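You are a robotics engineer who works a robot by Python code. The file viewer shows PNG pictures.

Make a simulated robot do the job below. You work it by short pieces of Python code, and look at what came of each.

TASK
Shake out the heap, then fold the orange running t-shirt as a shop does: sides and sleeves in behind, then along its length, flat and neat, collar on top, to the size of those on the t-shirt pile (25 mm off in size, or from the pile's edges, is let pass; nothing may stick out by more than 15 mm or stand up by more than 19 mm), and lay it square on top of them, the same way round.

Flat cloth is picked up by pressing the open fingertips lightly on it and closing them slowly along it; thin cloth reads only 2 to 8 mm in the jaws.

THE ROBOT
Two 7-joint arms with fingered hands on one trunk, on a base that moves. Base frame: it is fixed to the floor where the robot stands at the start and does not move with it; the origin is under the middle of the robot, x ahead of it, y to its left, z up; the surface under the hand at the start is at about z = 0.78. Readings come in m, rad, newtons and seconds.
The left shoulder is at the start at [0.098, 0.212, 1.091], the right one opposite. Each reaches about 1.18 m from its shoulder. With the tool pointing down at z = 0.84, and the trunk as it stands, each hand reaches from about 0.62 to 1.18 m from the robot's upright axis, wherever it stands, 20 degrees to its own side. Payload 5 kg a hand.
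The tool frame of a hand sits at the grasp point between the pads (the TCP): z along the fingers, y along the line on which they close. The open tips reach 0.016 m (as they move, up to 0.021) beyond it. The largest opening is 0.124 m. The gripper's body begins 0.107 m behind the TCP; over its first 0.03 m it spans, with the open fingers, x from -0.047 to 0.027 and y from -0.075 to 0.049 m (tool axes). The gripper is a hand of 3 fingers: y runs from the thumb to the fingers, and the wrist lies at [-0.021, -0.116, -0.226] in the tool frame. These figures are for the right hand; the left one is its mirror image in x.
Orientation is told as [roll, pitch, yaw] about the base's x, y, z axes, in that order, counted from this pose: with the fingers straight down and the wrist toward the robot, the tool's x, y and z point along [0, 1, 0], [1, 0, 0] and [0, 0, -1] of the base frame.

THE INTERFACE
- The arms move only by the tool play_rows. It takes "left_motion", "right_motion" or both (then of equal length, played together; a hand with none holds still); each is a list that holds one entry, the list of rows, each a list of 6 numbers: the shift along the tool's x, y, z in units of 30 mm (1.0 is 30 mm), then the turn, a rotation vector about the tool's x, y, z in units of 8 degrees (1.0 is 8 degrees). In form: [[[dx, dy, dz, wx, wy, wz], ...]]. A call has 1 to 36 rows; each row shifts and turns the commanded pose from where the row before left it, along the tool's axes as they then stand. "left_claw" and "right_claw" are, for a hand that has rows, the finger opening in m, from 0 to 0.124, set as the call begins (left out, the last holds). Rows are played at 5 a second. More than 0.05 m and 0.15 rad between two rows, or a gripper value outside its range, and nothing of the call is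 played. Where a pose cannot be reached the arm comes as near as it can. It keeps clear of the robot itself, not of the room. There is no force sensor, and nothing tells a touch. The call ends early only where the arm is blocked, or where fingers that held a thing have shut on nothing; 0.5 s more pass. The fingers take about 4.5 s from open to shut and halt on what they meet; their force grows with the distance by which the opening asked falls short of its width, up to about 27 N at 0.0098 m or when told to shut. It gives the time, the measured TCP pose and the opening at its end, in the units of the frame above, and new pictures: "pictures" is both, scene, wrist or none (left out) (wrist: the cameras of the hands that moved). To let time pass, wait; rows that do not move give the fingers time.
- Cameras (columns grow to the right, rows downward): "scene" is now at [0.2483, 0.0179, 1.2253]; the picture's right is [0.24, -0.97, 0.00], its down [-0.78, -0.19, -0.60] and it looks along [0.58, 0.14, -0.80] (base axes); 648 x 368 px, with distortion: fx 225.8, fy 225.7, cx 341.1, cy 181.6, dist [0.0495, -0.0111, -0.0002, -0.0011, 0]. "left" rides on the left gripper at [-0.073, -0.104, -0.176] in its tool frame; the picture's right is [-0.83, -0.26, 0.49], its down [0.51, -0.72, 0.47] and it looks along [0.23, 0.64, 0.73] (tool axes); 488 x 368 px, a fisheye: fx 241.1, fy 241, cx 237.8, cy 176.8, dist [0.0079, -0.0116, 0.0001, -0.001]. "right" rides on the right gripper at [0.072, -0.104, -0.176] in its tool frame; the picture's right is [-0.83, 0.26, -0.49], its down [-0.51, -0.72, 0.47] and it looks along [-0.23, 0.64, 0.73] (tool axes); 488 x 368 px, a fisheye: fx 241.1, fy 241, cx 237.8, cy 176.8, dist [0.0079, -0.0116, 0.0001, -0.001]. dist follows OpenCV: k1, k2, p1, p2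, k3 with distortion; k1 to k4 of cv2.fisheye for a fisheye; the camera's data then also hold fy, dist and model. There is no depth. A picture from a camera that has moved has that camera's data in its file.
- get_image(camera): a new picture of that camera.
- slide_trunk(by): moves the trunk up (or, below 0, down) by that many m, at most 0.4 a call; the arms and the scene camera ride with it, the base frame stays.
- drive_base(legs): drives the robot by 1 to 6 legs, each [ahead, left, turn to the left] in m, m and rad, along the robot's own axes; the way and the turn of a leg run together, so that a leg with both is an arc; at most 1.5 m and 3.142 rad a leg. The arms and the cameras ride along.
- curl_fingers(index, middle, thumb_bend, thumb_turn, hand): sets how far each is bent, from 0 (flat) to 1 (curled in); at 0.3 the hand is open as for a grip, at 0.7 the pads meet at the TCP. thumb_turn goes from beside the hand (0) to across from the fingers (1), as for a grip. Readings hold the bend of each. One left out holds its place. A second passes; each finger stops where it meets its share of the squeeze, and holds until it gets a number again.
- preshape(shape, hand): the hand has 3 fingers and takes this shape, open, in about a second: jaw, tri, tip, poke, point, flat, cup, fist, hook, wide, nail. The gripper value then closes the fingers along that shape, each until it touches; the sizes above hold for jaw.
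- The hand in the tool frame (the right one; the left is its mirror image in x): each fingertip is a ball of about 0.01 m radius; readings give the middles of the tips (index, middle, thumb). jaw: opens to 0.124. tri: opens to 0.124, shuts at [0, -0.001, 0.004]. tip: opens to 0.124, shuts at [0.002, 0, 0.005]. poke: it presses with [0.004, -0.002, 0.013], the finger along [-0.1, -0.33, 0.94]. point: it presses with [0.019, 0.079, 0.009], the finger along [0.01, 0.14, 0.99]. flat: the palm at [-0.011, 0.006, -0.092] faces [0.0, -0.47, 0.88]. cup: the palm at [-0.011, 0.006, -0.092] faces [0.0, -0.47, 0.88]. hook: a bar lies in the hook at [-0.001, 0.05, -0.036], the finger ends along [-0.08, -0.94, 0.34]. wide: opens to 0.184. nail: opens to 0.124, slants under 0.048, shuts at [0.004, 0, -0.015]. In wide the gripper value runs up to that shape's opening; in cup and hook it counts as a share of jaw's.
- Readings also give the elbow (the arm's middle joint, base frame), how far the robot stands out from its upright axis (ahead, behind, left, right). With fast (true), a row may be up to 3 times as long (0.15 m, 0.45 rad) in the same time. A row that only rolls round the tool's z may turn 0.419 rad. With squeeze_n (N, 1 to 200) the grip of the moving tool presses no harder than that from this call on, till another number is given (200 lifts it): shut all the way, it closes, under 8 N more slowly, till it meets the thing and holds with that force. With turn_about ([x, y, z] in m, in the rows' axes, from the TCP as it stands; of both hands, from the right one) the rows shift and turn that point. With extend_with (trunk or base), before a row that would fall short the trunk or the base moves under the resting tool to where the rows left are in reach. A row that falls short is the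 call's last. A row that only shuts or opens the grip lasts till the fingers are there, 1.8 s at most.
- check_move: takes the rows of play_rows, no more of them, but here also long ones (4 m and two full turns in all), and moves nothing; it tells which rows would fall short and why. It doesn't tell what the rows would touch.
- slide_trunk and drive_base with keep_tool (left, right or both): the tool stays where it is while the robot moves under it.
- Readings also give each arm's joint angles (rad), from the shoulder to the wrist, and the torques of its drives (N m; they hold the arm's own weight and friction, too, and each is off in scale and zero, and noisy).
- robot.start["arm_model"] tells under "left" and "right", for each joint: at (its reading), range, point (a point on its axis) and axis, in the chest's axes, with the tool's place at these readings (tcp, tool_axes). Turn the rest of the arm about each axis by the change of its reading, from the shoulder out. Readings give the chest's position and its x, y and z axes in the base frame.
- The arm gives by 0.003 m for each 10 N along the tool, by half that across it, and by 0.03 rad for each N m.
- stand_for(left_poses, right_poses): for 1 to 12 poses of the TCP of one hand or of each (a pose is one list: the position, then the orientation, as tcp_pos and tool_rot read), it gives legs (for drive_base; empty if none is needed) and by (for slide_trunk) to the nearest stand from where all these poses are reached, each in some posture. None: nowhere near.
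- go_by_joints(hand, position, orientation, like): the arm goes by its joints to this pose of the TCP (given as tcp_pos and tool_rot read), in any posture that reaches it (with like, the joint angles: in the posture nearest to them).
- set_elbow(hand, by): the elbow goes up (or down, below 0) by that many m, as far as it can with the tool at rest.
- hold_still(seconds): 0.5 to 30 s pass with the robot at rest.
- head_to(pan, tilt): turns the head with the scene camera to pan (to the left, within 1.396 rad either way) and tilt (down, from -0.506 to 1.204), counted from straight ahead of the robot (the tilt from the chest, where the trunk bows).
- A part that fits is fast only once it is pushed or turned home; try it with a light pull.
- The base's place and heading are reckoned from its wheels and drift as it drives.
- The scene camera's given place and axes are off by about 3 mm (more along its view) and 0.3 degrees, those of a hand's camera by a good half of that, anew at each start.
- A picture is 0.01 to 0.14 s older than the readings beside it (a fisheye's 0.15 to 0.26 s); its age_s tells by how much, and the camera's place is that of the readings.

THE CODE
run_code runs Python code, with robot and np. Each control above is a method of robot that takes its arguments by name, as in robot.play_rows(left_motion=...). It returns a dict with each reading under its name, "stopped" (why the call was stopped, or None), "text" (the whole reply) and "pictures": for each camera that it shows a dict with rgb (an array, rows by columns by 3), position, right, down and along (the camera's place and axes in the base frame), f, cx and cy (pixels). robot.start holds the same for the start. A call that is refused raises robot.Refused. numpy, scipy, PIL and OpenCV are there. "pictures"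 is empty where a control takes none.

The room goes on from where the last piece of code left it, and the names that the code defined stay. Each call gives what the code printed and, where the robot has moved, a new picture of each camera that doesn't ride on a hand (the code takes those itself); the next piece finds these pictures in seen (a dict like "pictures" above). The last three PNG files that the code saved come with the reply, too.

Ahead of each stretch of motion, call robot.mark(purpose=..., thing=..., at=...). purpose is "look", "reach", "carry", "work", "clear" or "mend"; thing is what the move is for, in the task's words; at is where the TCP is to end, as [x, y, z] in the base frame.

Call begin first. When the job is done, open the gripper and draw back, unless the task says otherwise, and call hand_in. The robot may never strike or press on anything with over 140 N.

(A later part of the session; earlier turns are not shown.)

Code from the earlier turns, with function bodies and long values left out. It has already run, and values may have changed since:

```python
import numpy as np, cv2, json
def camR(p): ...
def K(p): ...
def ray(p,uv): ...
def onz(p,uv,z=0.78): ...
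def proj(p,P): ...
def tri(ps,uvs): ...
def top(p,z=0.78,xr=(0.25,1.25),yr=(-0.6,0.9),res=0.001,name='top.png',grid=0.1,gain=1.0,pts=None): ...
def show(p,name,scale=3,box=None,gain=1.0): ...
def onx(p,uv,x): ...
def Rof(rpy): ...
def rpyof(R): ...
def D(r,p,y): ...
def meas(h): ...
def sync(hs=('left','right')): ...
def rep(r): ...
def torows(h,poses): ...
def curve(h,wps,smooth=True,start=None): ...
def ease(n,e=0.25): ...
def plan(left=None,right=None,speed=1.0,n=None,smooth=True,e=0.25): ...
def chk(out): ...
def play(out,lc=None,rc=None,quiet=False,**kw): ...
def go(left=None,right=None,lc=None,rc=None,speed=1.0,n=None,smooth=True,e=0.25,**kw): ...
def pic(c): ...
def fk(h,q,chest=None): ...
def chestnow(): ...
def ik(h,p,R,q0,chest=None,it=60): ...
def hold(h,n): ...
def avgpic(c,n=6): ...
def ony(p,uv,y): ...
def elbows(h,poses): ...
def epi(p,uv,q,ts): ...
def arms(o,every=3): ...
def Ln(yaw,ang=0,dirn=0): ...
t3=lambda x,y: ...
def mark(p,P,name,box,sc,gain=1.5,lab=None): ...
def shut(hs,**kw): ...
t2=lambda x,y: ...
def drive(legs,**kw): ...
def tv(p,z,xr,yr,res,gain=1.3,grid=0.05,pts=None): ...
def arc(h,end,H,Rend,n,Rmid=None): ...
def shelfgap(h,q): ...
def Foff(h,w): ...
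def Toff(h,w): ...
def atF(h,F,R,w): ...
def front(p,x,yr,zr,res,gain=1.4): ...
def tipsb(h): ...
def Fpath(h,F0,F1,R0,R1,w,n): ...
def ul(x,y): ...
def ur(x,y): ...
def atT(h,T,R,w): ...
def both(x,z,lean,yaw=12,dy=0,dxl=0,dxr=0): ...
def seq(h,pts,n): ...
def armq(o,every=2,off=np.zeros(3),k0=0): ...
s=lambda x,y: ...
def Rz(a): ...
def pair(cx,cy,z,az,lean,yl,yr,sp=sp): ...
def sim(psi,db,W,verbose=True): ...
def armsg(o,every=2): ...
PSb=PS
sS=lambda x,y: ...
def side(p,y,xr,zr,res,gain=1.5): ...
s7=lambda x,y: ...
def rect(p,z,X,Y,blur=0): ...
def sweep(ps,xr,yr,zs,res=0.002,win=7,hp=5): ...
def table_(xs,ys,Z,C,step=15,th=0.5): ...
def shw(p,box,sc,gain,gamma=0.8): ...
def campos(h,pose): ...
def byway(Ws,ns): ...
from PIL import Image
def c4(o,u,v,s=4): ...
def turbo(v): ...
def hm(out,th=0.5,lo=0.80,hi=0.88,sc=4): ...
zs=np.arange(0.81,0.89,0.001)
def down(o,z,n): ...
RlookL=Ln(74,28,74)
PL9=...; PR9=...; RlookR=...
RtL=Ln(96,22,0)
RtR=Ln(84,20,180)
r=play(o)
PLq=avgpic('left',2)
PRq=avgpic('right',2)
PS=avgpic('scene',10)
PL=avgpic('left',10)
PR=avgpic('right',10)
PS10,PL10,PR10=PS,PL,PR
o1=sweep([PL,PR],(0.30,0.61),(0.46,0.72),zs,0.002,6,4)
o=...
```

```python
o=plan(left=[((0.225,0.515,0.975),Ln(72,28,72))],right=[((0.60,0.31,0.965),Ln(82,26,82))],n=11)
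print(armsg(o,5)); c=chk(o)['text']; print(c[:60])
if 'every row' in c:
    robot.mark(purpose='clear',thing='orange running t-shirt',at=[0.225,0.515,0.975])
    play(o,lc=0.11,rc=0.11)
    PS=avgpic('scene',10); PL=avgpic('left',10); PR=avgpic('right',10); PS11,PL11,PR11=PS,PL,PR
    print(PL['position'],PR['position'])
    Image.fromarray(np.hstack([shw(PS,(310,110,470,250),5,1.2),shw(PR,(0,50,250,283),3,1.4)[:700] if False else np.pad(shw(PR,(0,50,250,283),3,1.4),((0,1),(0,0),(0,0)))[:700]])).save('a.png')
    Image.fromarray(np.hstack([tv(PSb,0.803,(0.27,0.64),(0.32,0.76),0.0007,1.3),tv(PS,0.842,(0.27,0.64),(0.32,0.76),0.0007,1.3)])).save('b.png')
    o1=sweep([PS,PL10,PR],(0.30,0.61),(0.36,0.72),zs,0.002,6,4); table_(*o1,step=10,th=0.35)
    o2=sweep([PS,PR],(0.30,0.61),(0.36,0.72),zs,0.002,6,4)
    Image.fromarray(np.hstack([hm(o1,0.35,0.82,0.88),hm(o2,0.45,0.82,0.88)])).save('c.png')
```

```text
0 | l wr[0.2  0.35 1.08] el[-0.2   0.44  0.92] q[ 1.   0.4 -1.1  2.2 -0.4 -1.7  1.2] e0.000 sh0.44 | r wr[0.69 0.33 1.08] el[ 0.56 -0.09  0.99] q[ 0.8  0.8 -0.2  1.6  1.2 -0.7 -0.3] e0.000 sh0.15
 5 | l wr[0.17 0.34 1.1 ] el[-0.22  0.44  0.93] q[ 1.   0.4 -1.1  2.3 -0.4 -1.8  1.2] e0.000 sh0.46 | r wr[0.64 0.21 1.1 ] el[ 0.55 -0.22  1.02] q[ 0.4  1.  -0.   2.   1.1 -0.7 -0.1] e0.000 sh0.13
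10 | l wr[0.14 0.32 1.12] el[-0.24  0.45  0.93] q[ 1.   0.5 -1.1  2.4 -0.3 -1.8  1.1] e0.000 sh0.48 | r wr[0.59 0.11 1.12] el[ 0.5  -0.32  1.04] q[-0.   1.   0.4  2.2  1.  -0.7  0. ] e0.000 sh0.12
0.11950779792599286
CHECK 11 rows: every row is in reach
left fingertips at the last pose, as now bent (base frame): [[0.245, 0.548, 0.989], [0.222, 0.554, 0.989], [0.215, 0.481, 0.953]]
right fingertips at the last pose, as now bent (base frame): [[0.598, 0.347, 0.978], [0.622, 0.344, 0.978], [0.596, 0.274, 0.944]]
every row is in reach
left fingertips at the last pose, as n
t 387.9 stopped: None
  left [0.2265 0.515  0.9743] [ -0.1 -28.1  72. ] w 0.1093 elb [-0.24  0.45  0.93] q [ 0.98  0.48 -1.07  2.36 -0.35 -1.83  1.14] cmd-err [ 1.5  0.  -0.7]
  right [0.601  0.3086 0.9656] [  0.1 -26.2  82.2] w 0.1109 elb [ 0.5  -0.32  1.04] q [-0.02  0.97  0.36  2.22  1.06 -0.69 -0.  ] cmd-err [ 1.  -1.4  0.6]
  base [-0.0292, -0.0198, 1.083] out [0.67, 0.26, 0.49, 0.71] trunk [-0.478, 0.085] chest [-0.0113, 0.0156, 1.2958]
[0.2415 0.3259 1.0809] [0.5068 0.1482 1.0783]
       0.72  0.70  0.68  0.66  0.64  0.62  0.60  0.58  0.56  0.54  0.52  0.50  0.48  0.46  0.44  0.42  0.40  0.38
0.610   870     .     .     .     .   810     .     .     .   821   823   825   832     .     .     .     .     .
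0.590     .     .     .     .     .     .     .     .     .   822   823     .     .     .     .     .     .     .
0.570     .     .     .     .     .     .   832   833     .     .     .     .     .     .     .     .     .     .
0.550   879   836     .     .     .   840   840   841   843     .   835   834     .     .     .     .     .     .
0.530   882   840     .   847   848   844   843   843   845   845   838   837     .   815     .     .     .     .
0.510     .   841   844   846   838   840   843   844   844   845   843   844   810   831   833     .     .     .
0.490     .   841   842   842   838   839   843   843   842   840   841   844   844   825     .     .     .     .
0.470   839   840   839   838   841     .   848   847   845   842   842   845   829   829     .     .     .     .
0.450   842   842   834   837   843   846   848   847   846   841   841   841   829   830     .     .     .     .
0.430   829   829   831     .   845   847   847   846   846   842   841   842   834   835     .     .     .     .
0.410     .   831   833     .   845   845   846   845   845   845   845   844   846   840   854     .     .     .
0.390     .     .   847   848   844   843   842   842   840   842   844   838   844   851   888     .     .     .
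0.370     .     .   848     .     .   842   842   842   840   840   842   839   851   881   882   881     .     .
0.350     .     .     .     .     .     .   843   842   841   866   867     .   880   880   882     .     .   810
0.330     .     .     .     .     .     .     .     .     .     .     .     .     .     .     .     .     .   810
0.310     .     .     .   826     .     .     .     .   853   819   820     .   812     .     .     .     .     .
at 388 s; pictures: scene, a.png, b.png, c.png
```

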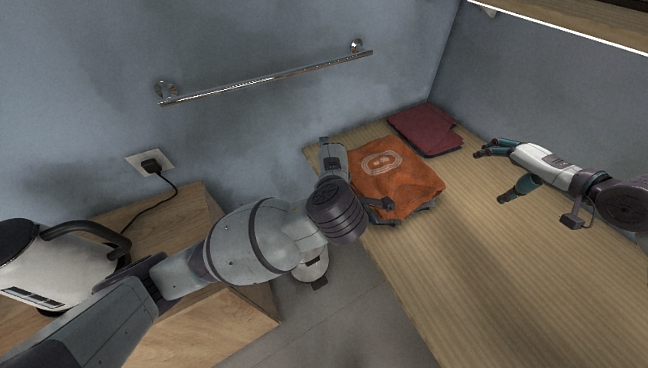

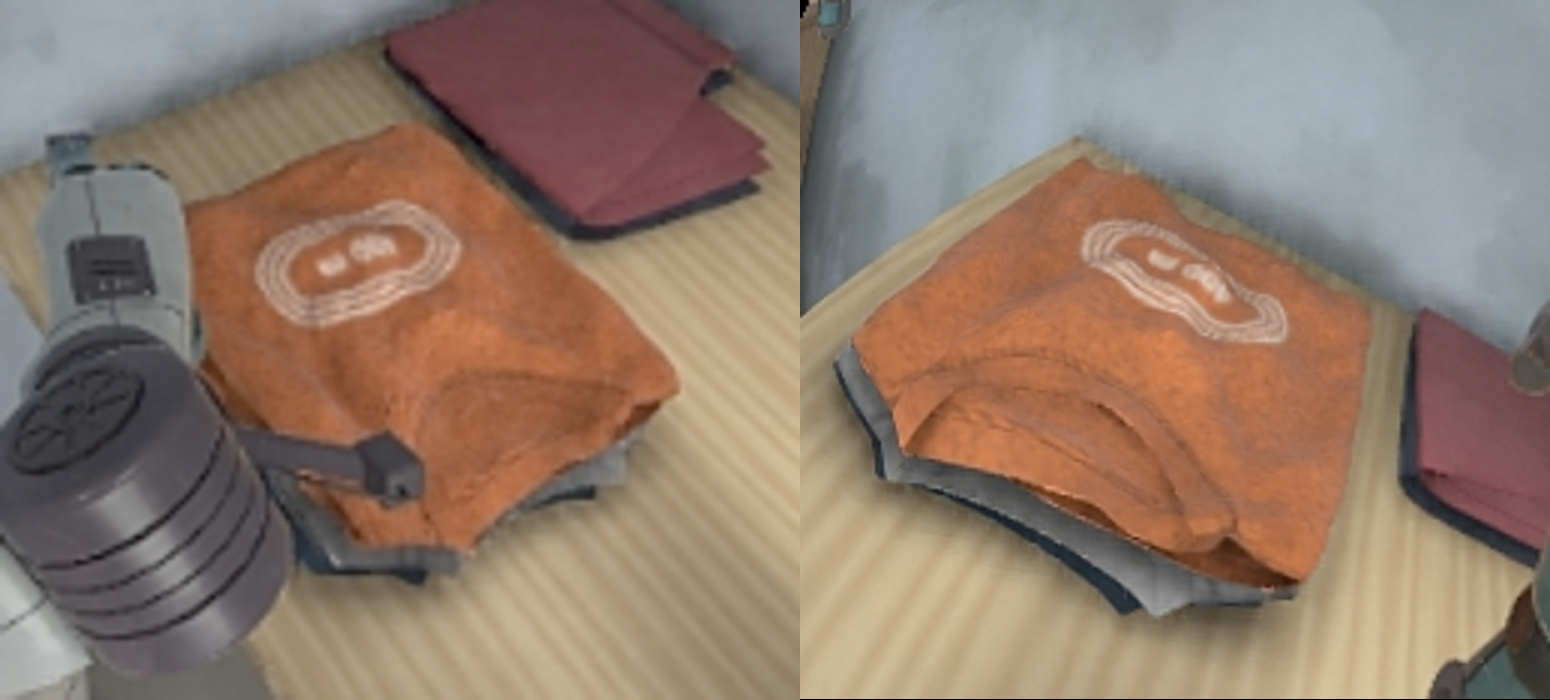

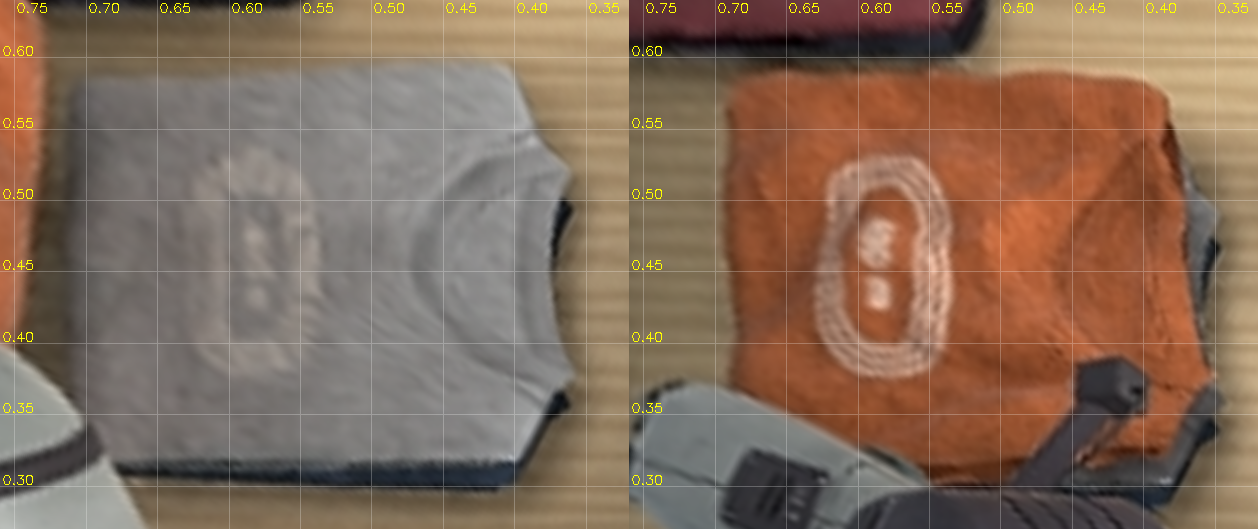

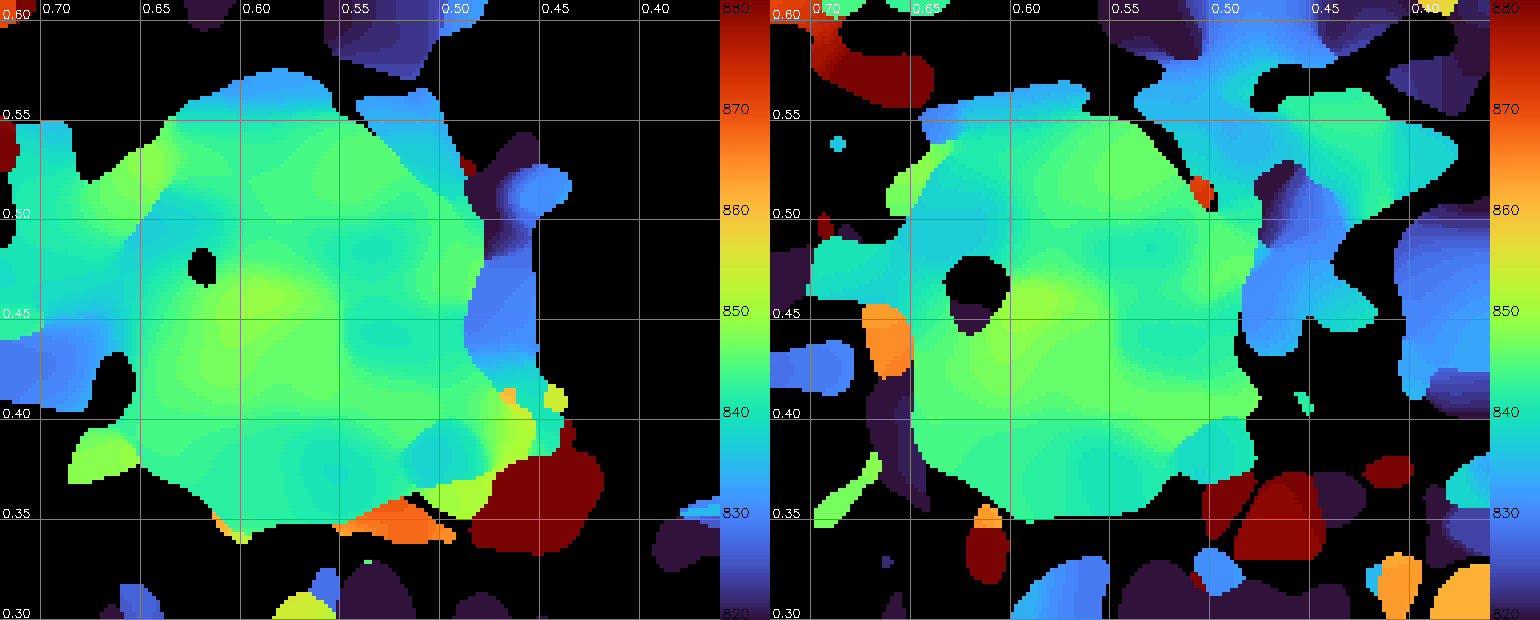

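```python
o1=sweep([PL11,PR11],(0.31,0.59),(0.36,0.62),zs,0.002,6,4); table_(*o1,step=10,th=0.45)
o2=sweep([PL11,PL10],(0.31,0.45),(0.40,0.66),zs,0.002,6,4); table_(*o2,step=10,th=0.6)
Image.fromarray(np.hstack([tv(p_,0.84,(0.27,0.64),(0.32,0.76),0.0006,1.4,0.05) for p_ in (PL11,PR11)])).save('a.png')
Image.fromarray(np.vstack([np.hstack([shw(p_,(0,190,160,330),3,1.3),shw(p_,(370,80,530,220),3,1.3)]) for p_ in (PSb,PS11)])).save('b.png')
```

```text
0.62  0.60  0.58  0.56  0.54  0.52  0.50  0.48  0.46  0.44  0.42  0.40  0.38
0.590   840   841   835   836   854   833     .     .     .     .     .     .     .
0.570   840   832   834   835   836   833   835     .     .     .     .     .     .
0.550   841     .   842   843     .     .   834     .     .     .     .     .     .
0.530   845   844   843   844   845   886   885   886     .     .     .     .     .
0.510   845   845   844   844   844   842   886   810     .     .     .     .     .
0.490     .   845   843   839   838   840   844   819   823     .     .     .     .
0.470     .   847   845   840   839   841   845   828   827   826     .     .     .
0.450   845   847   846   843   838   839   839   828   829   828   810   810   867
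0.430   845   845   844   843   838   839   841     .     .   829   813   815   816
0.410   844   844   843   841   842   843   844     .   815   852     .   817   818
0.390   842   842   841   839   840   840   837     .     .   839   839     .   819
0.370   841   841   841   839   839     .   837   810   877   878   839   836     .
0.350   842   842   841     .     .     .     .   877   877   877   874     .   810
0.330     .     .     .     .     .     .   882   876   876   876   863   863   810
       0.66  0.64  0.62  0.60  0.58  0.56  0.54  0.52  0.50  0.48  0.46  0.44  0.42
0.450   838   844   847   850   851   848   844   845   845   841   836   822   819
0.430   839   844   847   847   846   848   845   847   848   842   841   829   820
0.410   841   844   846   847   846   848   847   849   851   848   848   845   839
0.390   851   845   845   845   845   842   842   844   845   847   848   848   848
0.370   850   850   844   844   844   843   843   844   847   847   847   847   847
0.350   846   850   844   846   845   846   847   849   849   849   850   848   841
0.330   845   849   854   832   832   836   834   836   840   843     .   832   838
at 388 s; pictures: a.png, b.png
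```

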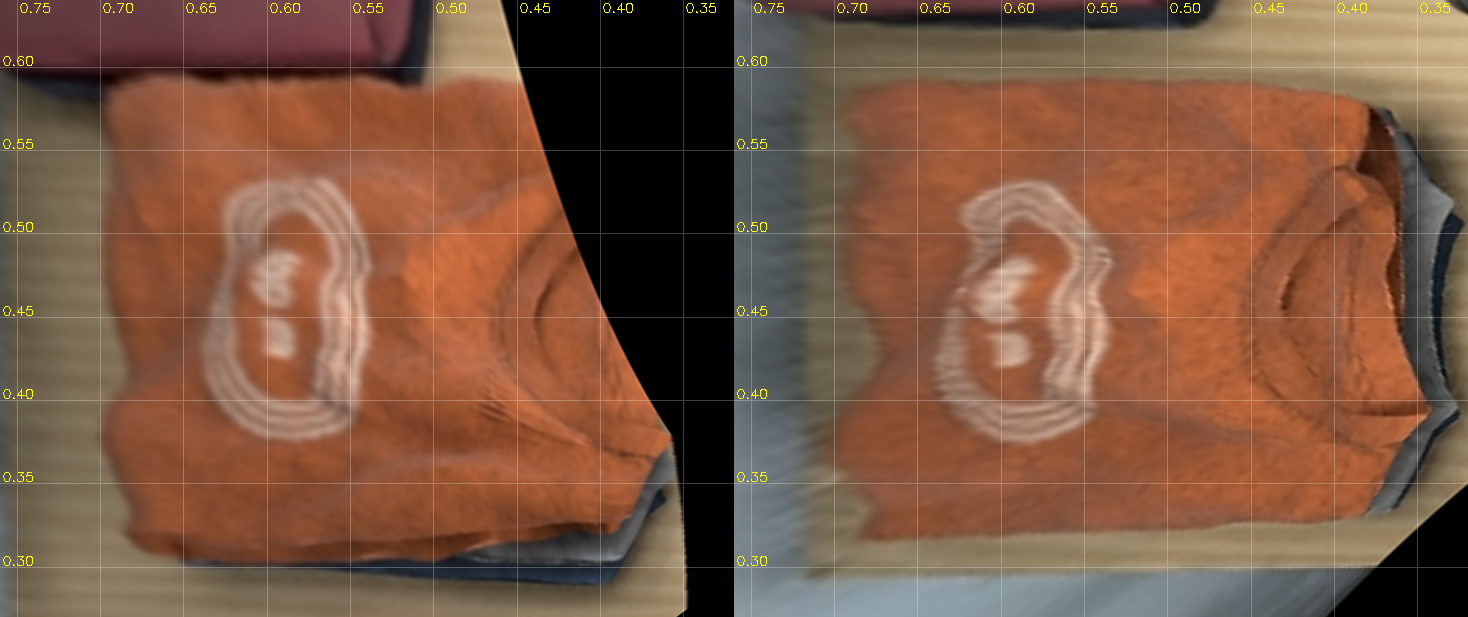

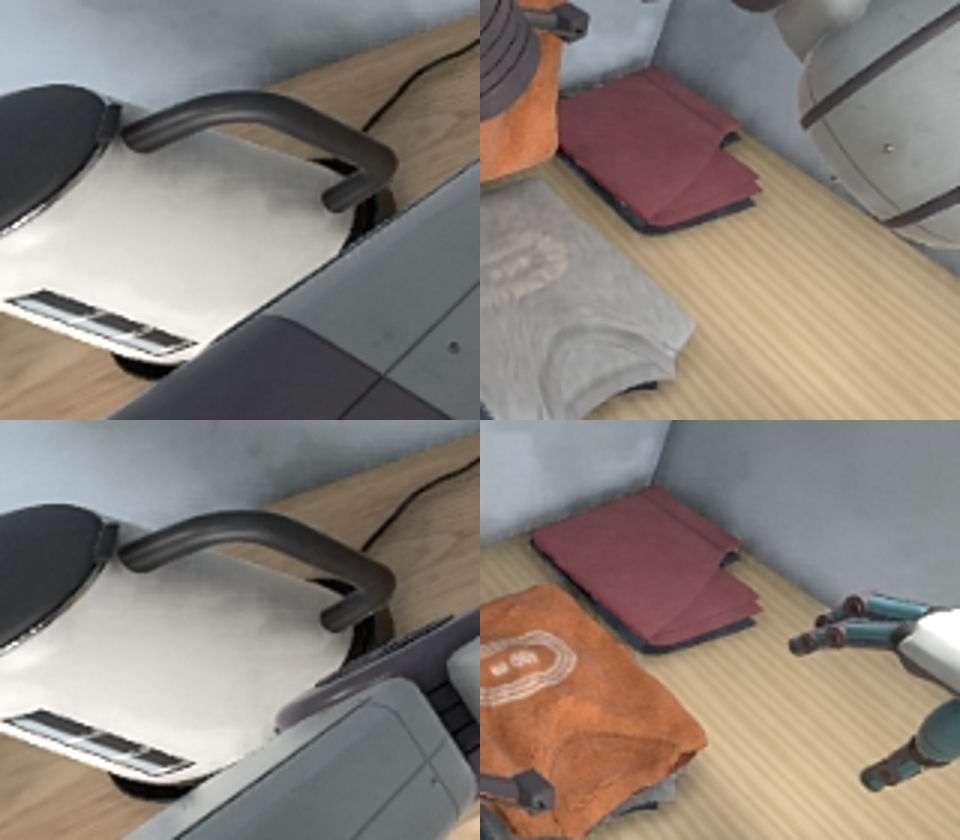

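Request:
hand_in()

```text
Handed in.
```

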